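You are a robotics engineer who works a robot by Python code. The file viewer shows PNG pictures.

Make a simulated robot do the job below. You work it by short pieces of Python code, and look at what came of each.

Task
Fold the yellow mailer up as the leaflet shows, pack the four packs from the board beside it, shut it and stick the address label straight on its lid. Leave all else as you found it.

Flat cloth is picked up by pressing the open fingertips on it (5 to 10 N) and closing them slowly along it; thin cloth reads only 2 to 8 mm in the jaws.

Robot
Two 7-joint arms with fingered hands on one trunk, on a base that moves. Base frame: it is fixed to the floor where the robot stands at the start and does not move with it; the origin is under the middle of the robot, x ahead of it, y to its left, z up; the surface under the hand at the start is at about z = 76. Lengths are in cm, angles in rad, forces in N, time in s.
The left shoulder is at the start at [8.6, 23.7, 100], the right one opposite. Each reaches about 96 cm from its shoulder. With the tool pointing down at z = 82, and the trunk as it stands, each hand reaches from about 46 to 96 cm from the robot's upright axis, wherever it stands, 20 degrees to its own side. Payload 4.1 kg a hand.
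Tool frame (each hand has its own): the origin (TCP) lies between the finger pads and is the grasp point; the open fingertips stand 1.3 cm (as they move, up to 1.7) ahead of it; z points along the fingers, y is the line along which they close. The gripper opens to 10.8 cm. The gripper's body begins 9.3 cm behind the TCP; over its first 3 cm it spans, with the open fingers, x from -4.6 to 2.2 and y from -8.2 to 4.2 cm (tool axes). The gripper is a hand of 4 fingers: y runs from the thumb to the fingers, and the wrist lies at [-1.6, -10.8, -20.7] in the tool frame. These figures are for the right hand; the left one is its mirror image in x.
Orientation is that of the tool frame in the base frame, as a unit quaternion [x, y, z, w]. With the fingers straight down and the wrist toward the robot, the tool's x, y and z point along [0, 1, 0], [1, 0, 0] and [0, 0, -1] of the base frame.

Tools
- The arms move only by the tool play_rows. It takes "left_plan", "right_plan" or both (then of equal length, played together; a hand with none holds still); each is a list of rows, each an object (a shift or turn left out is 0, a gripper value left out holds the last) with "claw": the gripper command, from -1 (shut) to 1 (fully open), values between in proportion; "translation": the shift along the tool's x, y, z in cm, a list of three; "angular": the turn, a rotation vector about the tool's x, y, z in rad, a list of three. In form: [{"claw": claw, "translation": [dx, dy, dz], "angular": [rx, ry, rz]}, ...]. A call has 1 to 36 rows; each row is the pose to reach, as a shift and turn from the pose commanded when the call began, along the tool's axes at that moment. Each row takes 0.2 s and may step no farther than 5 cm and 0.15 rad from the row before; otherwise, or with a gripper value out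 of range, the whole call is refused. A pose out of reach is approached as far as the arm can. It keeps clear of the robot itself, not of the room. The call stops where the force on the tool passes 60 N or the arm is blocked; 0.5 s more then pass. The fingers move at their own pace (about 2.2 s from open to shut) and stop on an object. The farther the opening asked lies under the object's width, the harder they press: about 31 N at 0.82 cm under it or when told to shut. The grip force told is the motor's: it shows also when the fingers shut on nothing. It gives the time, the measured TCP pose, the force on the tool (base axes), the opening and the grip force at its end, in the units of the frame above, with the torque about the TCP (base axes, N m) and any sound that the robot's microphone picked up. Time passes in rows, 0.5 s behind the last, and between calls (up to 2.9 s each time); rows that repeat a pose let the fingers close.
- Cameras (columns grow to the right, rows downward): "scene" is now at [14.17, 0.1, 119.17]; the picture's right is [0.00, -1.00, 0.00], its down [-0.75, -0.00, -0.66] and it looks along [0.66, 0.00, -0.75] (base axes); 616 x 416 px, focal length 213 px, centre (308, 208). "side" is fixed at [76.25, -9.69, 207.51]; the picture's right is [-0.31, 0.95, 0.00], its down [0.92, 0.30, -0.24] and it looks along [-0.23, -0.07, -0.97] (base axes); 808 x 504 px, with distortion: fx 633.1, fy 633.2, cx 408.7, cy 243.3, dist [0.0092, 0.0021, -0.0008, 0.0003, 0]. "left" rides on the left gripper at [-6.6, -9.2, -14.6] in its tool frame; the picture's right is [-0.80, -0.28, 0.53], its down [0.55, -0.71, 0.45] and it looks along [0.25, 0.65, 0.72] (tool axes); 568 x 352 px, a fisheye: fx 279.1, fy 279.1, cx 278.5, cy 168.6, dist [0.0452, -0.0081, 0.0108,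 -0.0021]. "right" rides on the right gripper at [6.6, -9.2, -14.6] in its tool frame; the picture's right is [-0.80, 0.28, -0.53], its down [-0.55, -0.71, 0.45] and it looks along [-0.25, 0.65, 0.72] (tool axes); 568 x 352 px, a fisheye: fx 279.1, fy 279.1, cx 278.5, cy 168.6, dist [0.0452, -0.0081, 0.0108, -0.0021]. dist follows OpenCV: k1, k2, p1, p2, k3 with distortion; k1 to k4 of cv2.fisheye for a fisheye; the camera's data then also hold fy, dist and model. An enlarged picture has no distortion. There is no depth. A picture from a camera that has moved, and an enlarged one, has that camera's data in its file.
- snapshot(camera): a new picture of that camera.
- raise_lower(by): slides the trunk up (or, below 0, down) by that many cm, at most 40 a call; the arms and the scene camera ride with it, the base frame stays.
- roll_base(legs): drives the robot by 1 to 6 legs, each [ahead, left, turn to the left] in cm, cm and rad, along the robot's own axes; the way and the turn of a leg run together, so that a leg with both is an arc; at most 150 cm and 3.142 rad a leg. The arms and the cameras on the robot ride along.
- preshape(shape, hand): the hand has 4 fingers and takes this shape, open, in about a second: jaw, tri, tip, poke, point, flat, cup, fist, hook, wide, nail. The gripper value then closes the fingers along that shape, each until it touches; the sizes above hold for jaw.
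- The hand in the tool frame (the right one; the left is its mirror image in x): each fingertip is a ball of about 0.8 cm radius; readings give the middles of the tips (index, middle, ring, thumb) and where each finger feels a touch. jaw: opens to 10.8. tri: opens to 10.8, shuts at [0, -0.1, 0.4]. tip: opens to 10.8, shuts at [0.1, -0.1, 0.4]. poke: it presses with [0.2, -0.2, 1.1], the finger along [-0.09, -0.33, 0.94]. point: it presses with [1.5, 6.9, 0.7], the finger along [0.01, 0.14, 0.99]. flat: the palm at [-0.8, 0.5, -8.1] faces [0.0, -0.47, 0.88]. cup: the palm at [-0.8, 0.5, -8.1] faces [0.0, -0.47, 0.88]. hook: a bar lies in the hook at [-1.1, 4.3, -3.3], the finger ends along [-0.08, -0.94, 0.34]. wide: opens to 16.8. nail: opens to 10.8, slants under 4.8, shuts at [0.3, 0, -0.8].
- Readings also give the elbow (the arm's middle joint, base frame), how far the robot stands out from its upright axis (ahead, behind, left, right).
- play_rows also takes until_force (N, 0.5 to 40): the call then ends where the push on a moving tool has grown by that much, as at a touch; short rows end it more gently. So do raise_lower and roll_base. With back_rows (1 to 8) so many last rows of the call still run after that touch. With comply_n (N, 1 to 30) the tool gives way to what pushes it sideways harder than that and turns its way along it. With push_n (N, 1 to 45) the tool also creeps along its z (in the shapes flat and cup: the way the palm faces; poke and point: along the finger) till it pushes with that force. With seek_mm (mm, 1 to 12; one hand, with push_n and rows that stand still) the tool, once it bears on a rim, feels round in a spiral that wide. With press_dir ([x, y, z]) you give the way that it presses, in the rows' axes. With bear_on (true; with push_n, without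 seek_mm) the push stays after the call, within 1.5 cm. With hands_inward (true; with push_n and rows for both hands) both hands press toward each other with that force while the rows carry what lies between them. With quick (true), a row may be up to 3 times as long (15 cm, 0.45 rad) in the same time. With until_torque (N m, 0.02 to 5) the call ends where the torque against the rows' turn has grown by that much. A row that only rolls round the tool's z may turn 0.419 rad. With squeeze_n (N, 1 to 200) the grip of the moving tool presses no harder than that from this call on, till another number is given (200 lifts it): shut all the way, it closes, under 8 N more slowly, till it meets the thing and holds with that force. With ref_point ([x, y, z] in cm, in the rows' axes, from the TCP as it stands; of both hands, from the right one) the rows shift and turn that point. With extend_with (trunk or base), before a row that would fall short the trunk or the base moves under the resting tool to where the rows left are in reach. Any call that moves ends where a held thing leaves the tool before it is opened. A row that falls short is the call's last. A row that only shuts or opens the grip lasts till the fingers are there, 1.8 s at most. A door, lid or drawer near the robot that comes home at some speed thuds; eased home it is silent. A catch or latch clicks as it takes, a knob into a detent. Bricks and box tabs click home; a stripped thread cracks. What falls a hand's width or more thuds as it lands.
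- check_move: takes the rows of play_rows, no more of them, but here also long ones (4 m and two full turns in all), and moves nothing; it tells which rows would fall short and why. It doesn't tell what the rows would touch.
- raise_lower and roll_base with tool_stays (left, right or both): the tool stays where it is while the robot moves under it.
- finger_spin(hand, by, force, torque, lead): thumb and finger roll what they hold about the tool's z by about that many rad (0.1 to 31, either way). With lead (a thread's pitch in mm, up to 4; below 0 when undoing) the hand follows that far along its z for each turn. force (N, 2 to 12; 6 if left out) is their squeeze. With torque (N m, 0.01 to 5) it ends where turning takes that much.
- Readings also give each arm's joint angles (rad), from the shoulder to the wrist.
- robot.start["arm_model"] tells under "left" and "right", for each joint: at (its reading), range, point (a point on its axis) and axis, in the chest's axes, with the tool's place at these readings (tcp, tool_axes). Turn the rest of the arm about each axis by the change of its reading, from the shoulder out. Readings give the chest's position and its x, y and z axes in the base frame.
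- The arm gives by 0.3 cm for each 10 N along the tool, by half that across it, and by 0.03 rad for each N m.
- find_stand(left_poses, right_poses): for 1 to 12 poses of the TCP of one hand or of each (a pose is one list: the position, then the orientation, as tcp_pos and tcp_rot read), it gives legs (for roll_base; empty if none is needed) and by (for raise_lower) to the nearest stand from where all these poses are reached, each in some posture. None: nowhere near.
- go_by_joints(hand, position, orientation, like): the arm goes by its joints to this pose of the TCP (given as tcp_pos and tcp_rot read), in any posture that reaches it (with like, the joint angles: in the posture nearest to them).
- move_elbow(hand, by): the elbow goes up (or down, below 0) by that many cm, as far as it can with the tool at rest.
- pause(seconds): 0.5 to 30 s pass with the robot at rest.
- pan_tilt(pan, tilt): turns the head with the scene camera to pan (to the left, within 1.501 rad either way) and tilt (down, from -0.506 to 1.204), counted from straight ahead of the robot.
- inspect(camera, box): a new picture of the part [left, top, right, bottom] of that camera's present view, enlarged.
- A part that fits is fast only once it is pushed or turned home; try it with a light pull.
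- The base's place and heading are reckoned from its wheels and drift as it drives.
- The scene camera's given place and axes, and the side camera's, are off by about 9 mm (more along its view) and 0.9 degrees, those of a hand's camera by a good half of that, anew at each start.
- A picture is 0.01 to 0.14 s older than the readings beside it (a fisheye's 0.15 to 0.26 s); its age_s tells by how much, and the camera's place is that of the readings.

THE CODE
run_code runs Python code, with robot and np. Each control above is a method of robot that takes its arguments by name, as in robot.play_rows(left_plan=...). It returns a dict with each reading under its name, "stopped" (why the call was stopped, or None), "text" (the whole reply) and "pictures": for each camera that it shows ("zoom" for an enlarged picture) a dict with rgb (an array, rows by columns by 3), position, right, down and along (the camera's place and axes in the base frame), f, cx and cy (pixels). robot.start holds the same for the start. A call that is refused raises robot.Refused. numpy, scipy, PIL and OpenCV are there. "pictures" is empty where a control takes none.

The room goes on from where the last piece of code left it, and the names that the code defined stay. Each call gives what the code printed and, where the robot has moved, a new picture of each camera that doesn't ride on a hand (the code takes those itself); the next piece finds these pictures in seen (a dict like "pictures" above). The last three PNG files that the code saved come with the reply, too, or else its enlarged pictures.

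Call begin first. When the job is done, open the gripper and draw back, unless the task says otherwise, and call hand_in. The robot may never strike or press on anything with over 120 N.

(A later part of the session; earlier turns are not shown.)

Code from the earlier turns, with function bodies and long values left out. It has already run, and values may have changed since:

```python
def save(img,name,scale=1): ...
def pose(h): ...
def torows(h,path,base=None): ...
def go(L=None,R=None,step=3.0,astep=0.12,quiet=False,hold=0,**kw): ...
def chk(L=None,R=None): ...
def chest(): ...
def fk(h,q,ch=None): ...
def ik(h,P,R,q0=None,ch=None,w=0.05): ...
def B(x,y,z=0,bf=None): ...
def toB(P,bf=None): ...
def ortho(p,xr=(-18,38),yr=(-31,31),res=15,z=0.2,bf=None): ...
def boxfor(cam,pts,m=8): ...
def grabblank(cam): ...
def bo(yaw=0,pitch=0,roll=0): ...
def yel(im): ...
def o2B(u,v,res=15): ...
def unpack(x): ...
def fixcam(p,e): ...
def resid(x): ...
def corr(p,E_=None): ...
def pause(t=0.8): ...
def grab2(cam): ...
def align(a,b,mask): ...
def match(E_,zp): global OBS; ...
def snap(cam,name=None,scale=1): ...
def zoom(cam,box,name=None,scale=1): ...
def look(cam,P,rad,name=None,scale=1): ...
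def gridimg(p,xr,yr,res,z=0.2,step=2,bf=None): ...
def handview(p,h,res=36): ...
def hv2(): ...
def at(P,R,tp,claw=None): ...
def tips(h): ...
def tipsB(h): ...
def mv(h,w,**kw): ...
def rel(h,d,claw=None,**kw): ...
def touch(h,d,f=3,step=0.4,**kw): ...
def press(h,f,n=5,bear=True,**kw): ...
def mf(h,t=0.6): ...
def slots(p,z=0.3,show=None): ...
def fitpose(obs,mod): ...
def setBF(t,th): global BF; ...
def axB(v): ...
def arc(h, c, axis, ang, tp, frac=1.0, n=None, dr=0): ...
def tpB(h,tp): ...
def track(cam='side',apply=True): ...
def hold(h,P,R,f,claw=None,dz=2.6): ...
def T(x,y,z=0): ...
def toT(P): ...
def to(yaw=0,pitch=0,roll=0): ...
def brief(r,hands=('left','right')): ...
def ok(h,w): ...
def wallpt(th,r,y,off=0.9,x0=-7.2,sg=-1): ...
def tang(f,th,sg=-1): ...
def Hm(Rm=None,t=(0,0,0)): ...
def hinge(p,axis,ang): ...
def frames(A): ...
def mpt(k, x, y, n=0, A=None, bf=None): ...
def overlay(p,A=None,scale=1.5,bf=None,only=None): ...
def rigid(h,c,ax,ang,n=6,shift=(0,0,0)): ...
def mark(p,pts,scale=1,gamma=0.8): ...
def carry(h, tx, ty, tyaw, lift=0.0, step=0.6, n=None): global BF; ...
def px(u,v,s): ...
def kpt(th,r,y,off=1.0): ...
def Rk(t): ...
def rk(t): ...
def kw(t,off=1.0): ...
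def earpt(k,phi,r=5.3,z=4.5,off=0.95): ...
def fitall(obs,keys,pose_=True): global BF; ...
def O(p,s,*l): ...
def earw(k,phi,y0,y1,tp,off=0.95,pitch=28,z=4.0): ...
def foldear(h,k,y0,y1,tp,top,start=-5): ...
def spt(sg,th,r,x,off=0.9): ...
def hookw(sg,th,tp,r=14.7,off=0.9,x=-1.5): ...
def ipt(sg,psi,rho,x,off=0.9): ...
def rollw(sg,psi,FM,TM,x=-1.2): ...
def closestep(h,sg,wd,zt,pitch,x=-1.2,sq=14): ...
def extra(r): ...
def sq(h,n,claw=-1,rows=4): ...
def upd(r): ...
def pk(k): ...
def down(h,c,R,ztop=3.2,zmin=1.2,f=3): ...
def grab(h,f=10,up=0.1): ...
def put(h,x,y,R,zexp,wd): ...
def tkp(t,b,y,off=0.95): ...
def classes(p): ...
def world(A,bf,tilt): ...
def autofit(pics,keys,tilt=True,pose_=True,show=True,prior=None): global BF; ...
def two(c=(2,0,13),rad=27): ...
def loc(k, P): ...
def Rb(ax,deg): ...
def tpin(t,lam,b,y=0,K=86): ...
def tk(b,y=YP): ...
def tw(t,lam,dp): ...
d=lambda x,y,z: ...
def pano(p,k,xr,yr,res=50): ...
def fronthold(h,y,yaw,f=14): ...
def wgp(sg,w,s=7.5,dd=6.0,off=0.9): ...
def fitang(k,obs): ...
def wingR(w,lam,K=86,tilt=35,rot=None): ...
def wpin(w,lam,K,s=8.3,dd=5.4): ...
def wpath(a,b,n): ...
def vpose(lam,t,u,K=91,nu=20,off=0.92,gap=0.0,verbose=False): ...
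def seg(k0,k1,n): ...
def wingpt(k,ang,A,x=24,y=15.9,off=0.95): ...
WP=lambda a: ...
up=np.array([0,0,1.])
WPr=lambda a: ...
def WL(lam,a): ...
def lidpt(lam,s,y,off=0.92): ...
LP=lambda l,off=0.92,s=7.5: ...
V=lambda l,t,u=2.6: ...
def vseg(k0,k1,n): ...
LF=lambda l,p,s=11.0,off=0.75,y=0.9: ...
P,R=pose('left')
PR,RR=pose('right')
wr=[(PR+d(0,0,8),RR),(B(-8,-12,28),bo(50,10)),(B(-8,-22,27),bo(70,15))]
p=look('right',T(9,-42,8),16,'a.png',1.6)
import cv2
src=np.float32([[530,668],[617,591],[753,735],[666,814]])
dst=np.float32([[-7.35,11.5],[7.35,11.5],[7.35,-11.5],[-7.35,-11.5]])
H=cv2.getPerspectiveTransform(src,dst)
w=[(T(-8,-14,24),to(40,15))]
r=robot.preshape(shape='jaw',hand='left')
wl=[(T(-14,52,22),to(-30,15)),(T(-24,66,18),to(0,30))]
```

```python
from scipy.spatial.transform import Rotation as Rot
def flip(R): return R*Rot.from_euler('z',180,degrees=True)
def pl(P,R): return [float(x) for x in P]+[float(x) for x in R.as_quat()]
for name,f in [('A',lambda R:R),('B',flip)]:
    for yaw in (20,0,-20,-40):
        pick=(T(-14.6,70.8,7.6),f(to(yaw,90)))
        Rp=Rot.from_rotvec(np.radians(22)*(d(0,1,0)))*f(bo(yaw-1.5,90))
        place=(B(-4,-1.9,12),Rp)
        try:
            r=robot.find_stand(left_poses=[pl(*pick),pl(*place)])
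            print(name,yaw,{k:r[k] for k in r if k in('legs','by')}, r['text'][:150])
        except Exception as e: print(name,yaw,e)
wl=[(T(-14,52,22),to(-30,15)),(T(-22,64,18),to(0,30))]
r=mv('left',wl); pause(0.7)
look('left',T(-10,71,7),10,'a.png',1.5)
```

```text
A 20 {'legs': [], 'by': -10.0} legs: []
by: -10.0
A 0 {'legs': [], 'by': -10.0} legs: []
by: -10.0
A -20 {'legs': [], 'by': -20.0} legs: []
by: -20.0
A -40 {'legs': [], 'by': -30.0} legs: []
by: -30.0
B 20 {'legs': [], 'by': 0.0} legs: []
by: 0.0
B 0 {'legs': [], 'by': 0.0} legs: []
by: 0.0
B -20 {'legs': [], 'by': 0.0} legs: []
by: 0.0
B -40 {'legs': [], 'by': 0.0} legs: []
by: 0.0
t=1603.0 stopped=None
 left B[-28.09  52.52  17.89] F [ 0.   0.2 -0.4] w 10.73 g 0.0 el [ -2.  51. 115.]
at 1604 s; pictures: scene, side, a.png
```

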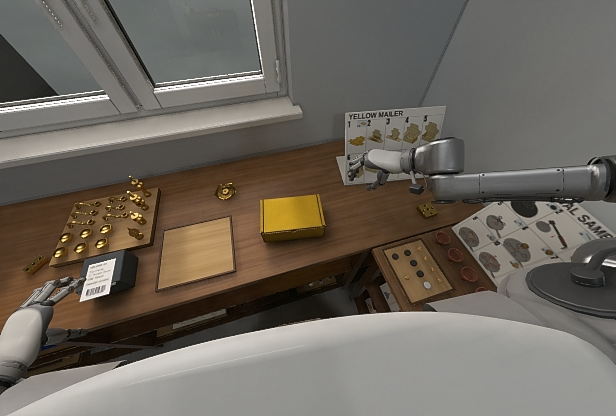

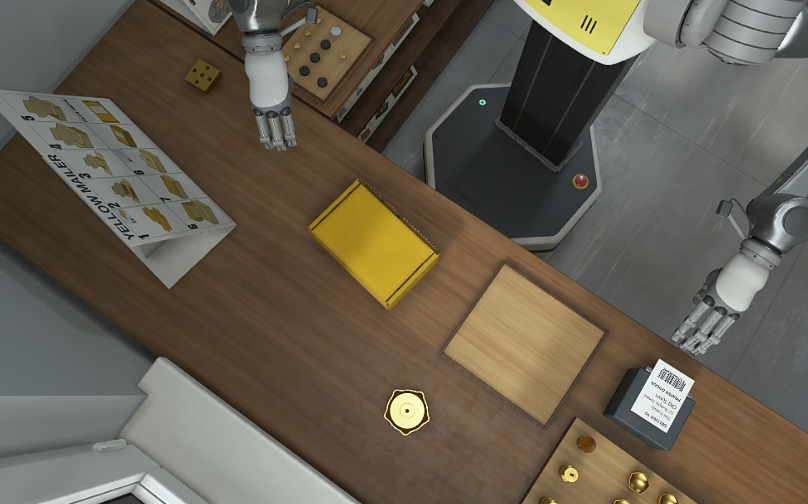

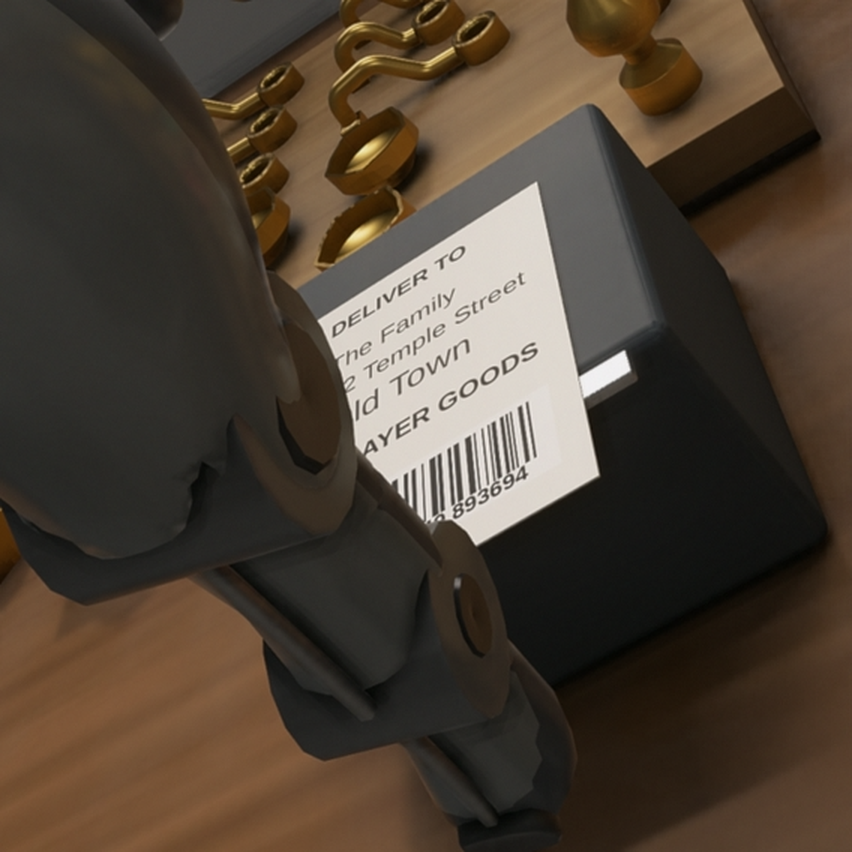

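```python
pA=look('left',T(-10,71,7),10)
r=robot.raise_lower(by=-18,tool_stays='both'); upd(r); print(r['stopped'],r['chest position'],r['right_elbow'],r['left_elbow'])
r=robot.preshape(shape='tri',hand='left'); upd(r); print(r['left_fingertips'],r['left_width'])
c2=2.4/5.4-1
wl=[(T(-23,68,14),to(0,60),c2),(T(-22,70.8,8),to(0,88))]
print(ok('left',wl))
for yaw in (0,10,20):
    Rp=Rot.from_rotvec(np.radians(22)*(d(0,1,0)))*bo(yaw-1.5,88)
    print(yaw,ok('left',wl+[(T(-14.6,70.8,7.6),to(yaw,88)),(T(-17,70.8,13),to(yaw,80)),(T(-17,40,17),to(yaw-5,70)),(B(-6,-1.9,16),Rp),(B(-4,-1.9,12),Rp)]))
```

```text
>> ['left hand out of reach, approached as far as the arm can: row 1']
None [-0.01, -0.03, 122.0] [-5.4, -62.68, 128.99] [-0.33, 54.16, 115.01]
[[-0.93, 6.22, 0.45], [0.88, 6.18, 0.41], [2.71, -0.82, -5.82], [0.65, -6.06, 0.21]] 10.48
True
left hand would fall short: row 6 (row 6: the arm would meet the robot's body; short by 26.8 cm and 0.087 rad; another posture of the arm reaches the last pose; with extend_with the robot looks for a place from which the rows are in reach)
0 False
left hand would fall short: row 5, 6 (row 5: the arm would meet the robot's body; short by 2.1 cm and 0.017 rad; another posture of the arm reaches the last pose; with extend_with the robot looks for a place from which the rows are in reach)
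10 False
left hand would fall short: row 5 (row 5: the arm would meet the robot's body; short by 8.9 cm and 0.07 rad; another posture of the arm reaches the last pose; with extend_with the robot looks for a place from which the rows are in reach)
20 False
at 1606 s; pictures: scene, side, 2141_zoom.png
```

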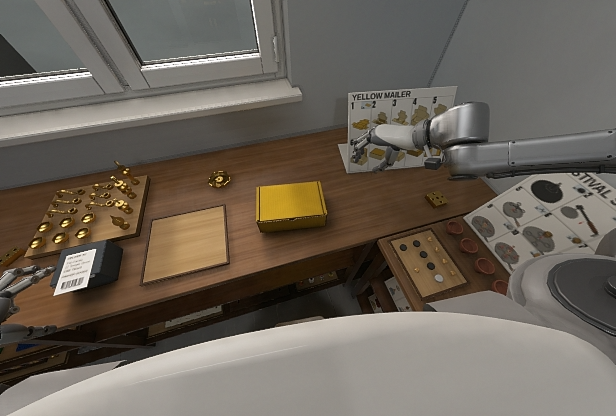

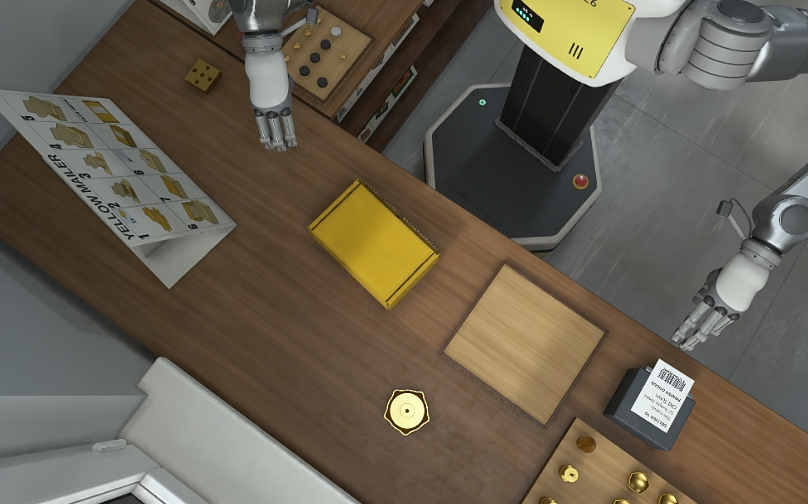

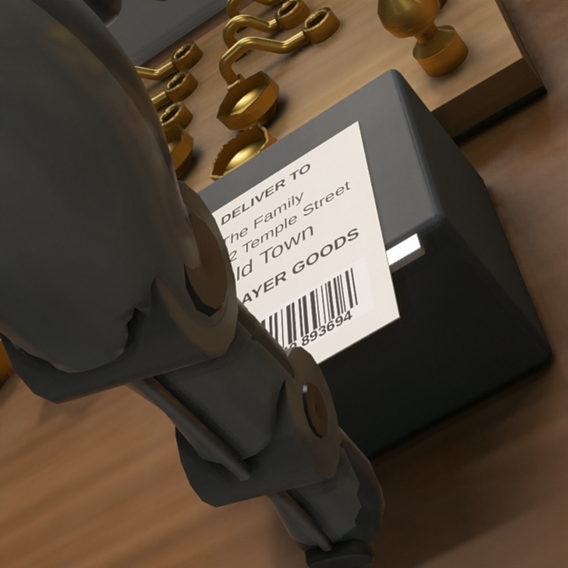

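```python
def placeR(psi,pp,tilt): return Rot.from_rotvec(np.radians(tilt)*(d(0,1,0)))*bo(psi-1.5,pp)
for psi in (-15,-25,-35,-45):
  for pp in (82,88):
    Rk=to(psi,pp); Rp=placeR(psi,pp,22)
    back=-Rk.apply([0,0,1]); back[2]=0
    pk=T(-14.6,70.8,7.6)
    w=[(T(-23,70,14),to(psi/2,60)),(pk+back*7,Rk),(pk,Rk),(pk+back*2+up*6,Rk),(T(-14,65,20),to(psi-10,65)),(T(-6,40,22),to(psi-25,55)),(B(-4,4,19),Rp),(B(-4,-1.9,16),Rp),(B(-4,-1.9,12),Rp),(B(-9,1,12),Rp)]
    print(psi,pp,ok('left',w))
```

```text
-15 82 True
-15 88 True
-25 82 True
left hand would fall short: row 8, 9 (row 8: the arm would meet the robot's body; short by 1.9 cm and 0.0 rad; another posture of the arm reaches the last pose; with extend_with the robot looks for a place from which the rows are in reach)
-25 88 False
-35 82 True
-35 88 True
-45 82 True
left hand would fall short: row 2 (row 2: joint 6 at its end (1 is at the shoulder); short by 0.7 cm and 0.052 rad; another posture of the arm reaches the last pose; with extend_with the robot looks for a place from which the rows are in reach)
-45 88 False
at 1606 s; pictures: scene, side
```

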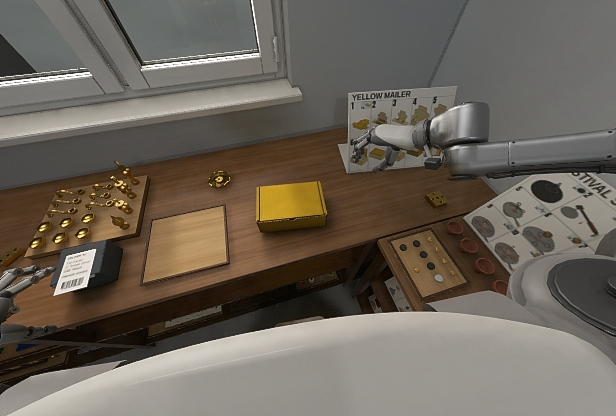

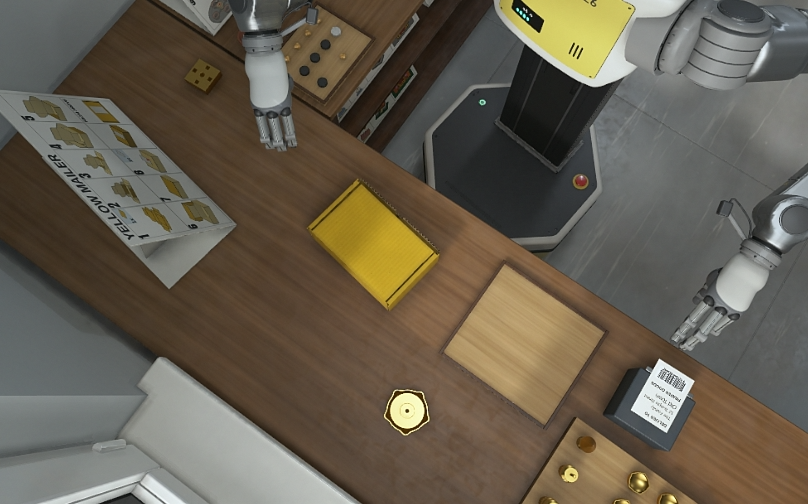

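```python
PSI=-20;PP=85
Rk=to(PSI,PP); back=-Rk.apply([0,0,1]); back[2]=0; back/=np.linalg.norm(back)
pk=T(-14.6,70.8,7.6)
w=[(T(-23,70,14),to(PSI/2,60),c2),(pk+back*7,Rk)]
r=mv('left',w,hold=2)
print(r['left_fingertips'],r['left_width'],r['left_joint angles'])
r=mv('left',[(pk+back*7,Rk,-1)],hold=6); print(r['left_fingertips'],r['left_width'])
r=mv('left',[(pk+back*7,Rk,c2)],hold=4); print(r['left_fingertips'],r['left_width'])
pause(0.7)
pB=look('left',T(-12,71,7.5),8,'a.png',1.5)
look('scene',T(-14,71,7),10,'b.png',1.5)
```

```text
t=1609.1 stopped=None
 left B[-28.85  61.53   7.63] F [ 0.2 -0.5 -0.5] w 2.19 g 0.1 el [11. 39. 89.]
[[-0.85, 1.96, 0.34], [0.89, 2.07, 0.49], [2.65, -0.73, -5.93], [0.16, -2.08, 0.39]] 2.19 [-0.393, 0.412, 0.49, 1.098, -0.208, 1.501, 0.866]
t=1611.0 stopped=None
 left B[-28.83  61.72   7.63] F [0.4 0.5 0. ] w 0.00 g 28.2 el [11. 39. 89.]
[[-0.32, 1.01, 0.58], [1.09, -1.01, -0.36], [2.67, -0.68, -6.59], [-0.24, 0.29, 0.12]] 0.0
t=1612.1 stopped=None
 left B[-28.89  61.55   7.59] F [-0.7 -1.3 -1.1] w 2.28 g 0.0 el [10. 39. 90.]
[[-0.93, 1.88, 0.47], [1.01, 1.96, 0.41], [2.67, -0.81, -5.86], [0.05, -2.04, 0.37]] 2.28
at 1613 s; pictures: scene, side, a.png, b.png
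```

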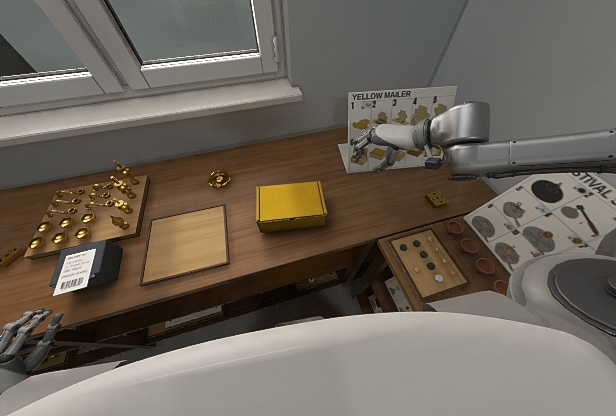

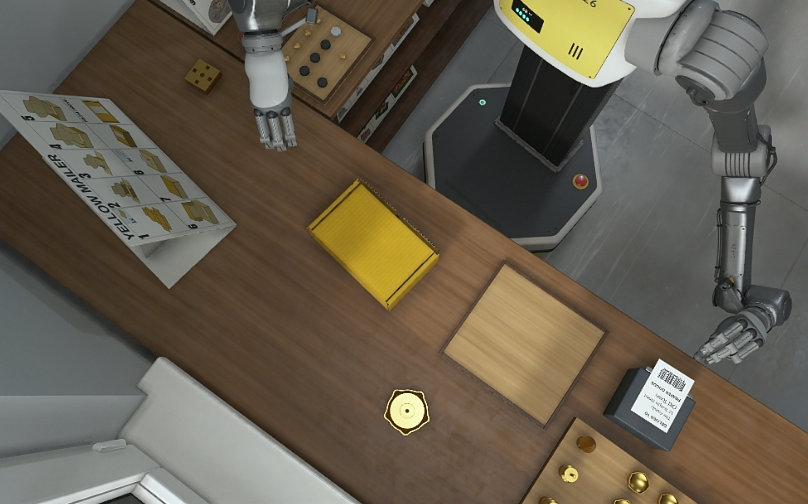

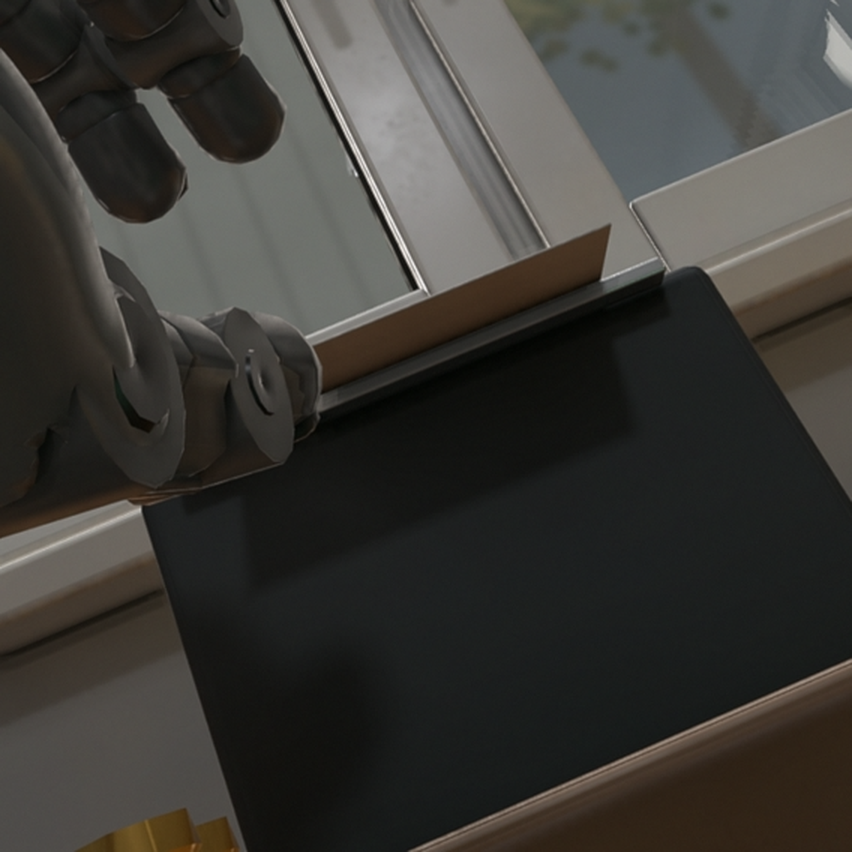

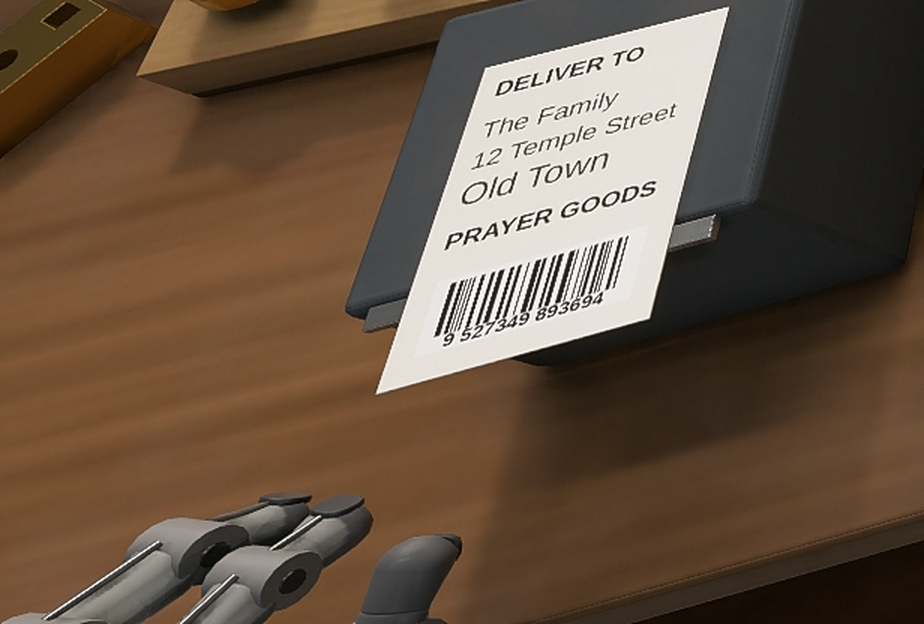

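```python
def ray(p,uv,s=1.0):
    u=(uv[0]+0.5)/s-0.5; v=(uv[1]+0.5)/s-0.5
    dd=np.array(p['along'])+np.array(p['right'])*(u-p['cx'])/p['f']+np.array(p['down'])*(v-p['cy'])/p['f']
    return np.array(p['position'],float),dd/np.linalg.norm(dd)
def trir(rs):
    A_=np.zeros((3,3));b_=np.zeros(3)
    for o,dd in rs:
        M=np.eye(3)-np.outer(dd,dd);A_+=M;b_+=M@o
    X=np.linalg.solve(A_,b_); return X,[round(float(np.linalg.norm((np.eye(3)-np.outer(dd,dd))@(X-o))),2) for o,dd in rs]
def rz(r_,z): o,dd=r_; return o+dd*(76+z-o[2])/dd[2]
X,e=trir([ray(pA,(599,476),1.5),ray(pB,(610,224),1.5)]); print('near right',toT(X),e); zl=X[2]-76
Xb,e=trir([ray(pA,(633,372),1.5),ray(pB,(662,259),1.5)]); print('bar',toT(Xb),e)
print('far right',toT(rz(ray(pA,(537,182),1.5),zl)))
ps=look('scene',T(-14,71,7),10)
for uv in [(651,318),(376,394),(485,68),(728,8),(712,238)]: print('scene',toT(rz(ray(ps,uv,1.5),zl)))
print('fingertips',[toT(t).round(2) for t in tips('left')])
X2,e=trir([ray(ps,(651,318),1.5),ray(pB,(610,224),1.5)]); print(toT(X2),e)
```

```text
near right [-15.9   66.48   7.63] [0.12, 0.12]
bar [-13.44  65.34   7.5 ] [0.11, 0.11]
far right [-4.77 66.67  7.63]
scene [-15.77  66.42   7.63]
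scene [-16.    74.07   7.63]
scene [-4.64 74.38  7.63]
scene [-4.44 66.82  7.63]
scene [-13.43  65.21   7.63]
fingertips [array([-20.99,  72.05,   9.42]), array([-20.37,  73.89,   9.51]), array([-25.89,  77.69,   7.33]), array([-21.07,  73.14,   5.53])]
[-15.77  66.49   7.68] [0.08, 0.08]
at 1613 s; pictures: 2168_zoom.png
```

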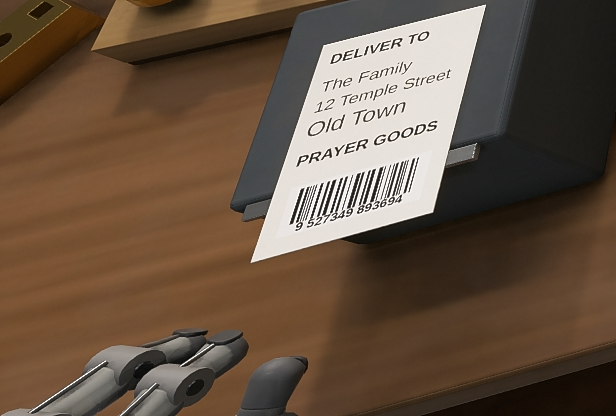

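```python
TPc=np.array([0,-0.05,0.4])
gp=T(-14.75,70.28,7.65)
Pk=gp-Rk.apply(TPc)
r=mv('left',[(Pk+back*4,Rk)],step=1.0)
r=mv('left',[(Pk,Rk)],step=0.5,until_force=3,hold=2)
print([toT(t).round(2) for t in tips('left')])
pause(0.7)
look('left',gp,5,'a.png',1.5)
look('scene',T(-13,71,7),8,'b.png',1.5)
look('side',T(-13,71,7),8,'c.png',1.2)
```

```text
t=1613.9 stopped=None
 left B[-26.34  60.52   7.88] F [ 0.4 -0.6  0.4] w 2.27 g 0.1 el [12. 38. 89.]
t=1616.3 stopped=None
 left B[-22.28  59.86   7.71] F [ 0.9 -1.1  1. ] w 2.27 g 0.0 el [13. 37. 88.]
[array([-14.73,  69.31,   9.53]), array([-14.11,  71.15,   9.63]), array([-19.63,  74.97,   7.47]), array([-14.82,  70.41,   5.64])]
at 1617 s; pictures: scene, side, a.png, b.png, c.png
```

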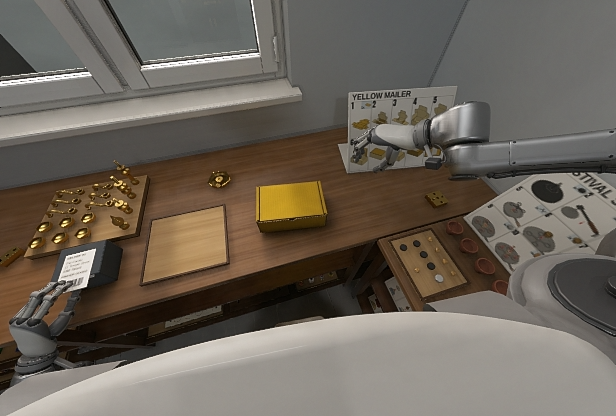

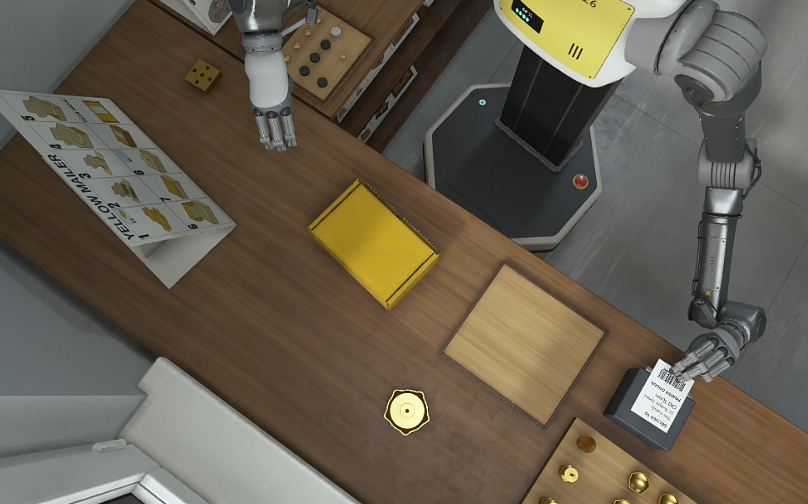

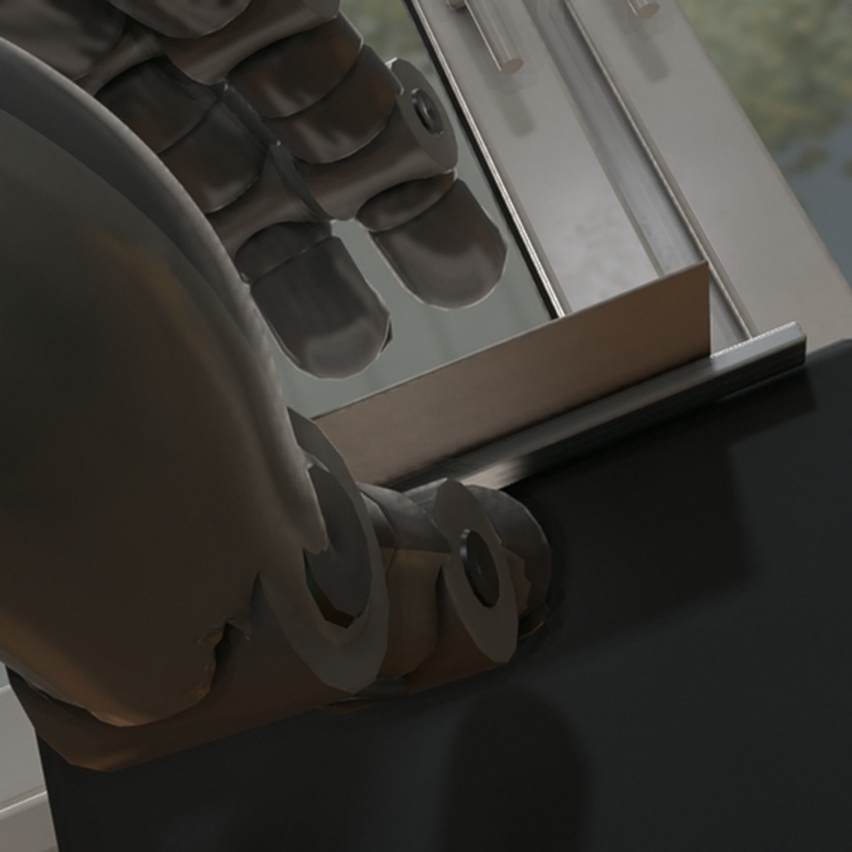

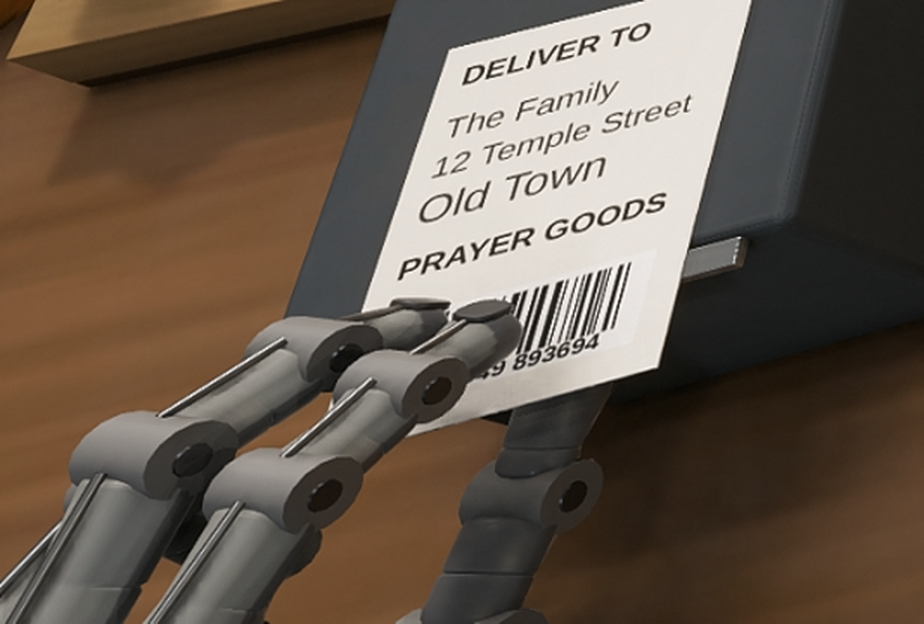

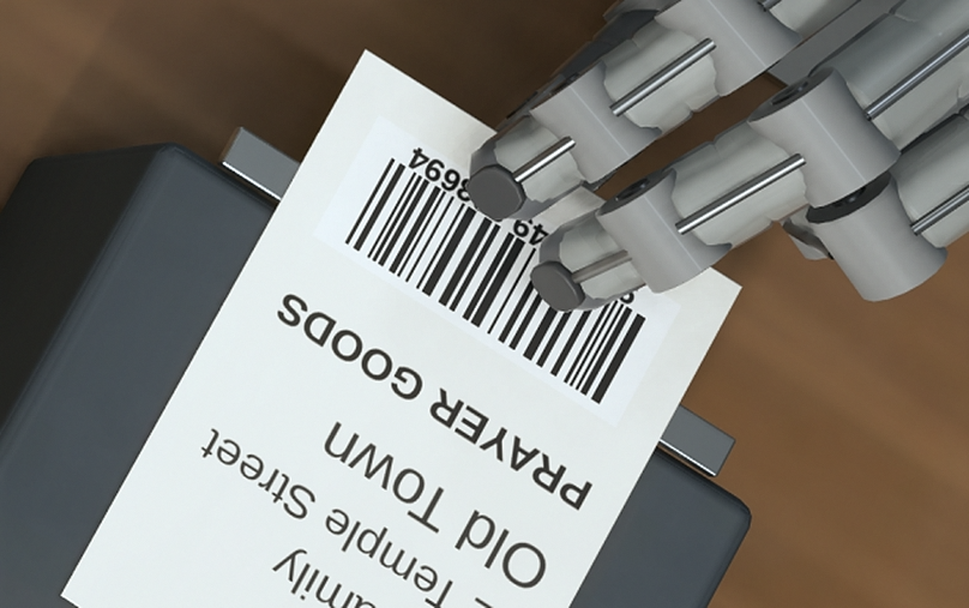

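```python
P,R=Pk,Rk
r=mv('left',[(P,R,0.9/5.4-1)],hold=2,squeeze_n=7)
r=mv('left',[(P,R,-1)],hold=6,squeeze_n=7)
r=robot.pause(seconds=0.8); upd(r); print(r['left_fingertips'],r['left_width'],r['left_grip_force'],r['left_mean force'],r.get('left_touch'))
look('left',gp,5,'a.png',1.5)
look('scene',T(-11,71,7),9,'b.png',1.5)
```

```text
t=1618.0 stopped=None
 left B[-22.25  59.79   7.87] F [-1.   0.   0.1] w 1.33 g 6.6 el [13. 37. 88.]
t=1619.9 stopped=None
 left B[-22.62  59.79   7.6 ] F [ 0.2 -1.2  2.7] w 0.00 g 6.5 el [13. 37. 88.] touch [[-0.9, 0.04, 0.43], [1.06, 0.01, 0.5], None, [-0.12, -0.14, 0.19]]
[[-0.88, 0.54, 0.4], [0.97, 0.6, 0.45], [2.67, -0.35, -7.03], [-0.08, -0.73, 0.31]] 0.0 7.1 [-0.03, -0.26, 2.58] [[-0.94, -0.01, 0.5], [1.02, 0.01, 0.5], None, [-0.14, -0.09, 0.25]]
at 1621 s; pictures: scene, side, a.png, b.png
```

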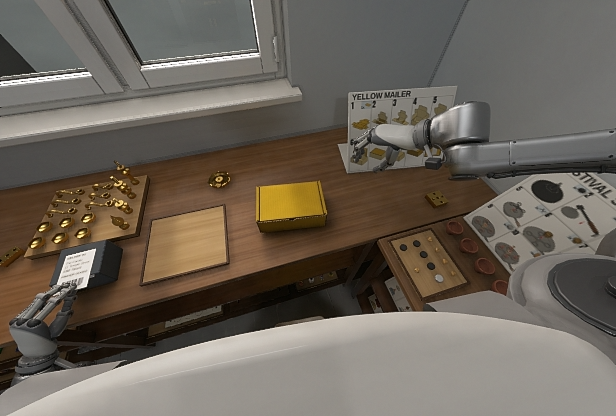

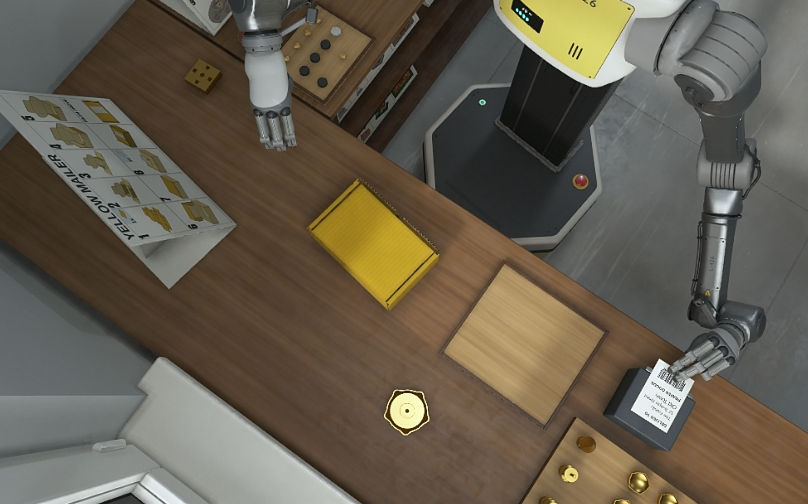

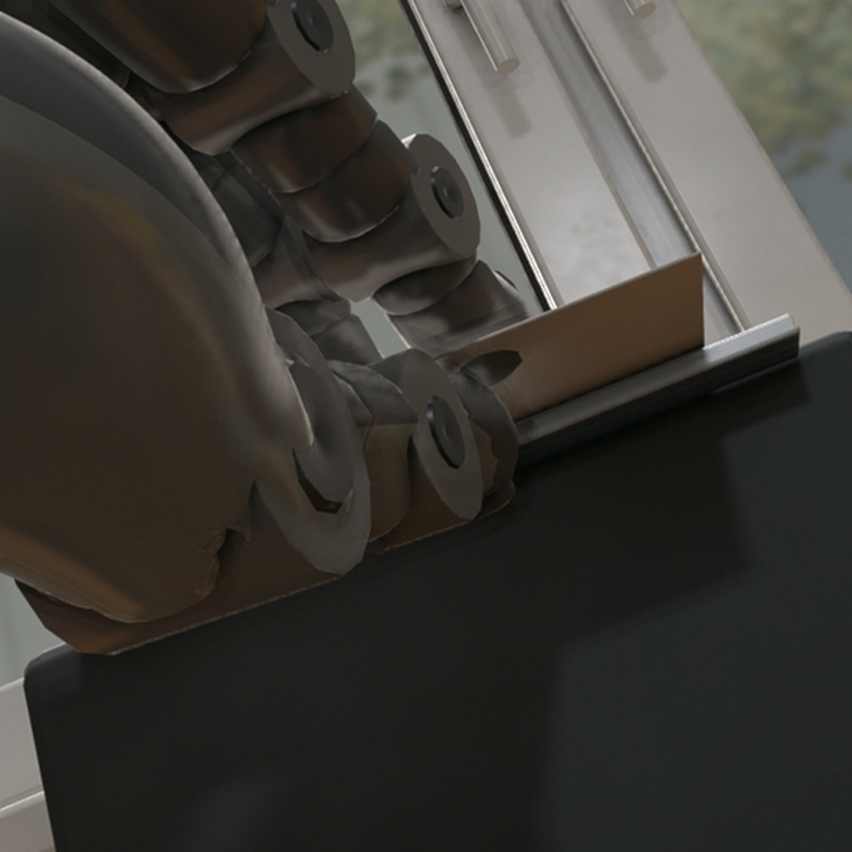

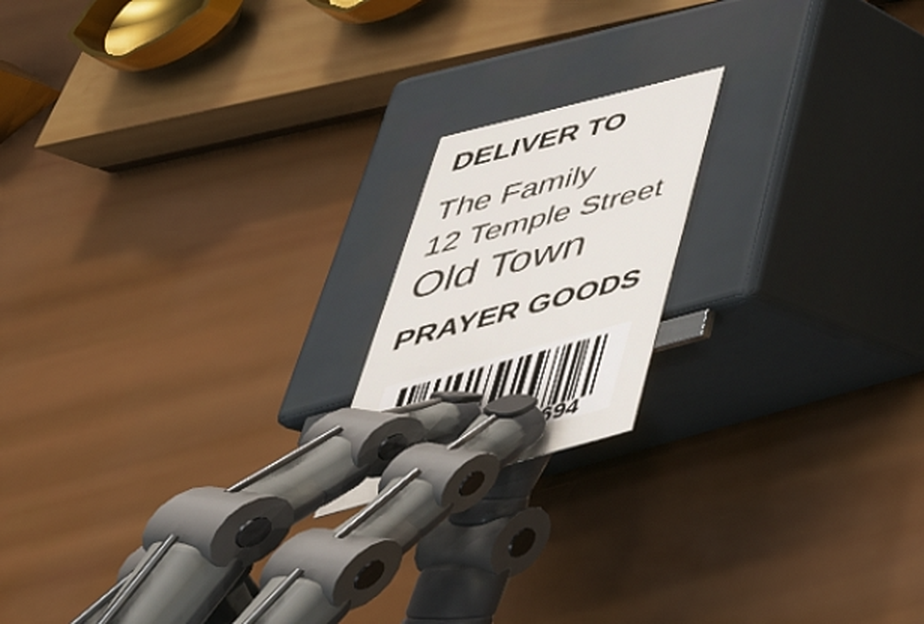

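```python
P,R=pose('left')
Xd=T(1,0,0)-T(0,0,0)
r=mv('left',[(P+up*0.4,R),(P+up*1.5-Xd*0.7,R)],step=0.2,until_force=9,hold=2)
r=robot.pause(seconds=0.8); upd(r); print(r['left_fingertips'],r['left_width'],r['left_grip_force'],r['left_mean force'],r.get('left_touch'))
look('left',gp+Xd*3,8,'a.png',1.5)
look('scene',T(-11,71,7),9,'b.png',1.5)
```

```text
t=1623.4 stopped=None
 left B[-23.25  59.64   9.  ] F [ 0.4  0.1 -0.6] w 0.00 g 6.8 el [12. 37. 88.] touch [[-0.9, -0.12, 0.38], [0.88, -0.02, 0.42], None, [-0.16, -0.13, 0.3]]
[[-0.91, 0.48, 0.41], [0.95, 0.45, 0.38], [2.67, -0.35, -7.03], [-0.12, -0.72, 0.28]] 0.0 6.9 [0.23, -0.12, -0.28] [[-0.9, -0.06, 0.36], [0.9, -0.08, 0.37], None, [-0.1, -0.08, 0.33]]
at 1624 s; pictures: scene, side, a.png, b.png
```

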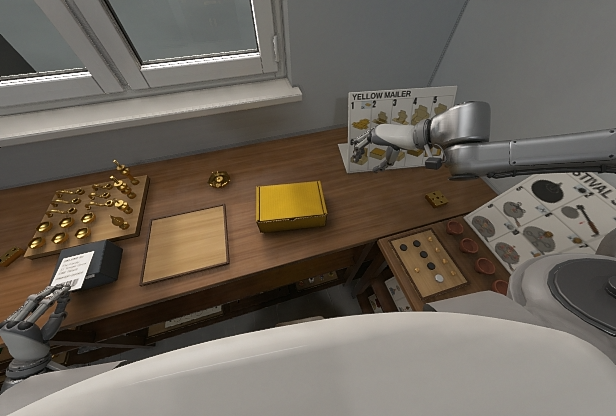

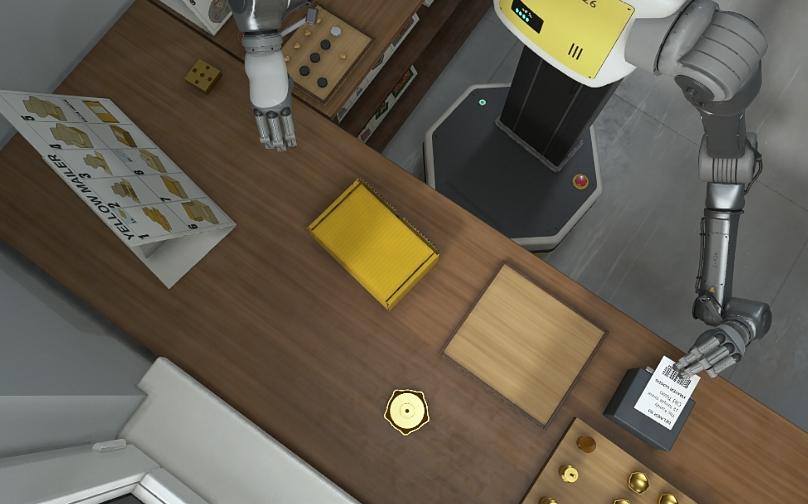

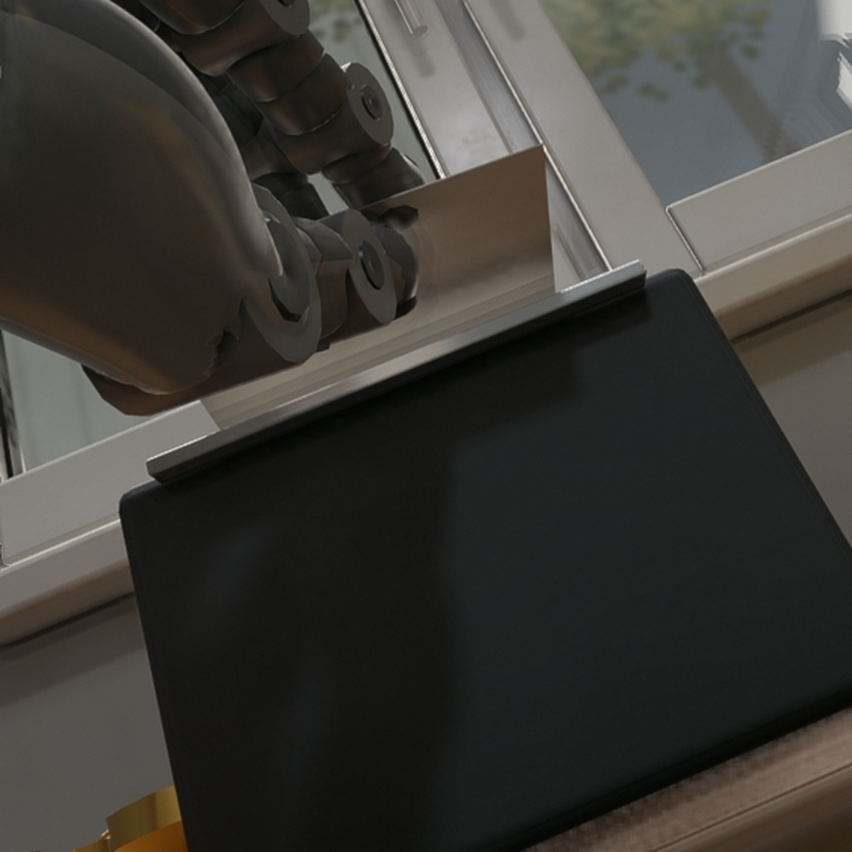

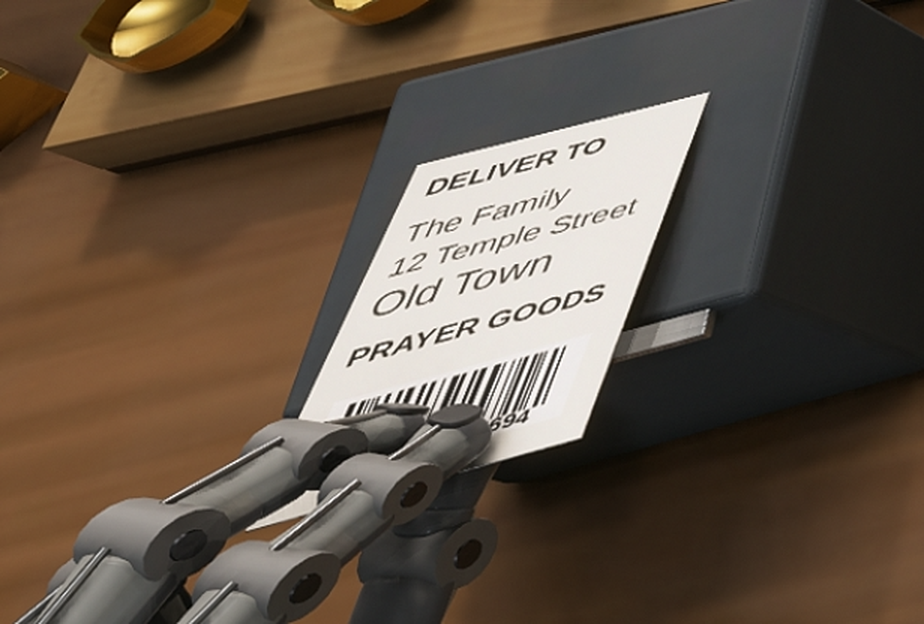

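```python
P,R=pose('left')
r=mv('left',[(P+up*4-Xd*1,R),(P+up*8-Xd*1,R)],step=0.8,hold=2)
r=robot.pause(seconds=1.0); upd(r); print(r['left_fingertips'],r['left_width'],r['left_grip_force'],r['left_mean force'],r.get('left_touch'))
P,R=pose('left'); c=P+Xd*5
qa=look('left',c,8,'a.png',1.5)
qb=look('scene',c,9,'b.png',1.5)
qc=look('side',c,9,'c.png',1.2)
```

```text
t=1627.3 stopped=None
 left B[-24.25  59.66  17.01] F [-0.2 -0.4 -0.1] w 0.00 g 7.0 el [ 8. 39. 90.] touch [[-0.93, -0.06, 0.34], [1.02, -0.13, 0.41], None, [-0.11, -0.1, 0.22]]
[[-0.91, 0.48, 0.41], [0.97, 0.5, 0.46], [2.67, -0.35, -7.03], [-0.1, -0.85, 0.17]] 0.0 6.6 [0.0, 0.05, 0.05] [[-0.98, -0.06, 0.3], [1.04, -0.09, 0.41], None, [-0.09, -0.12, 0.31]]
at 1628 s; pictures: scene, side, a.png, b.png, c.png
```

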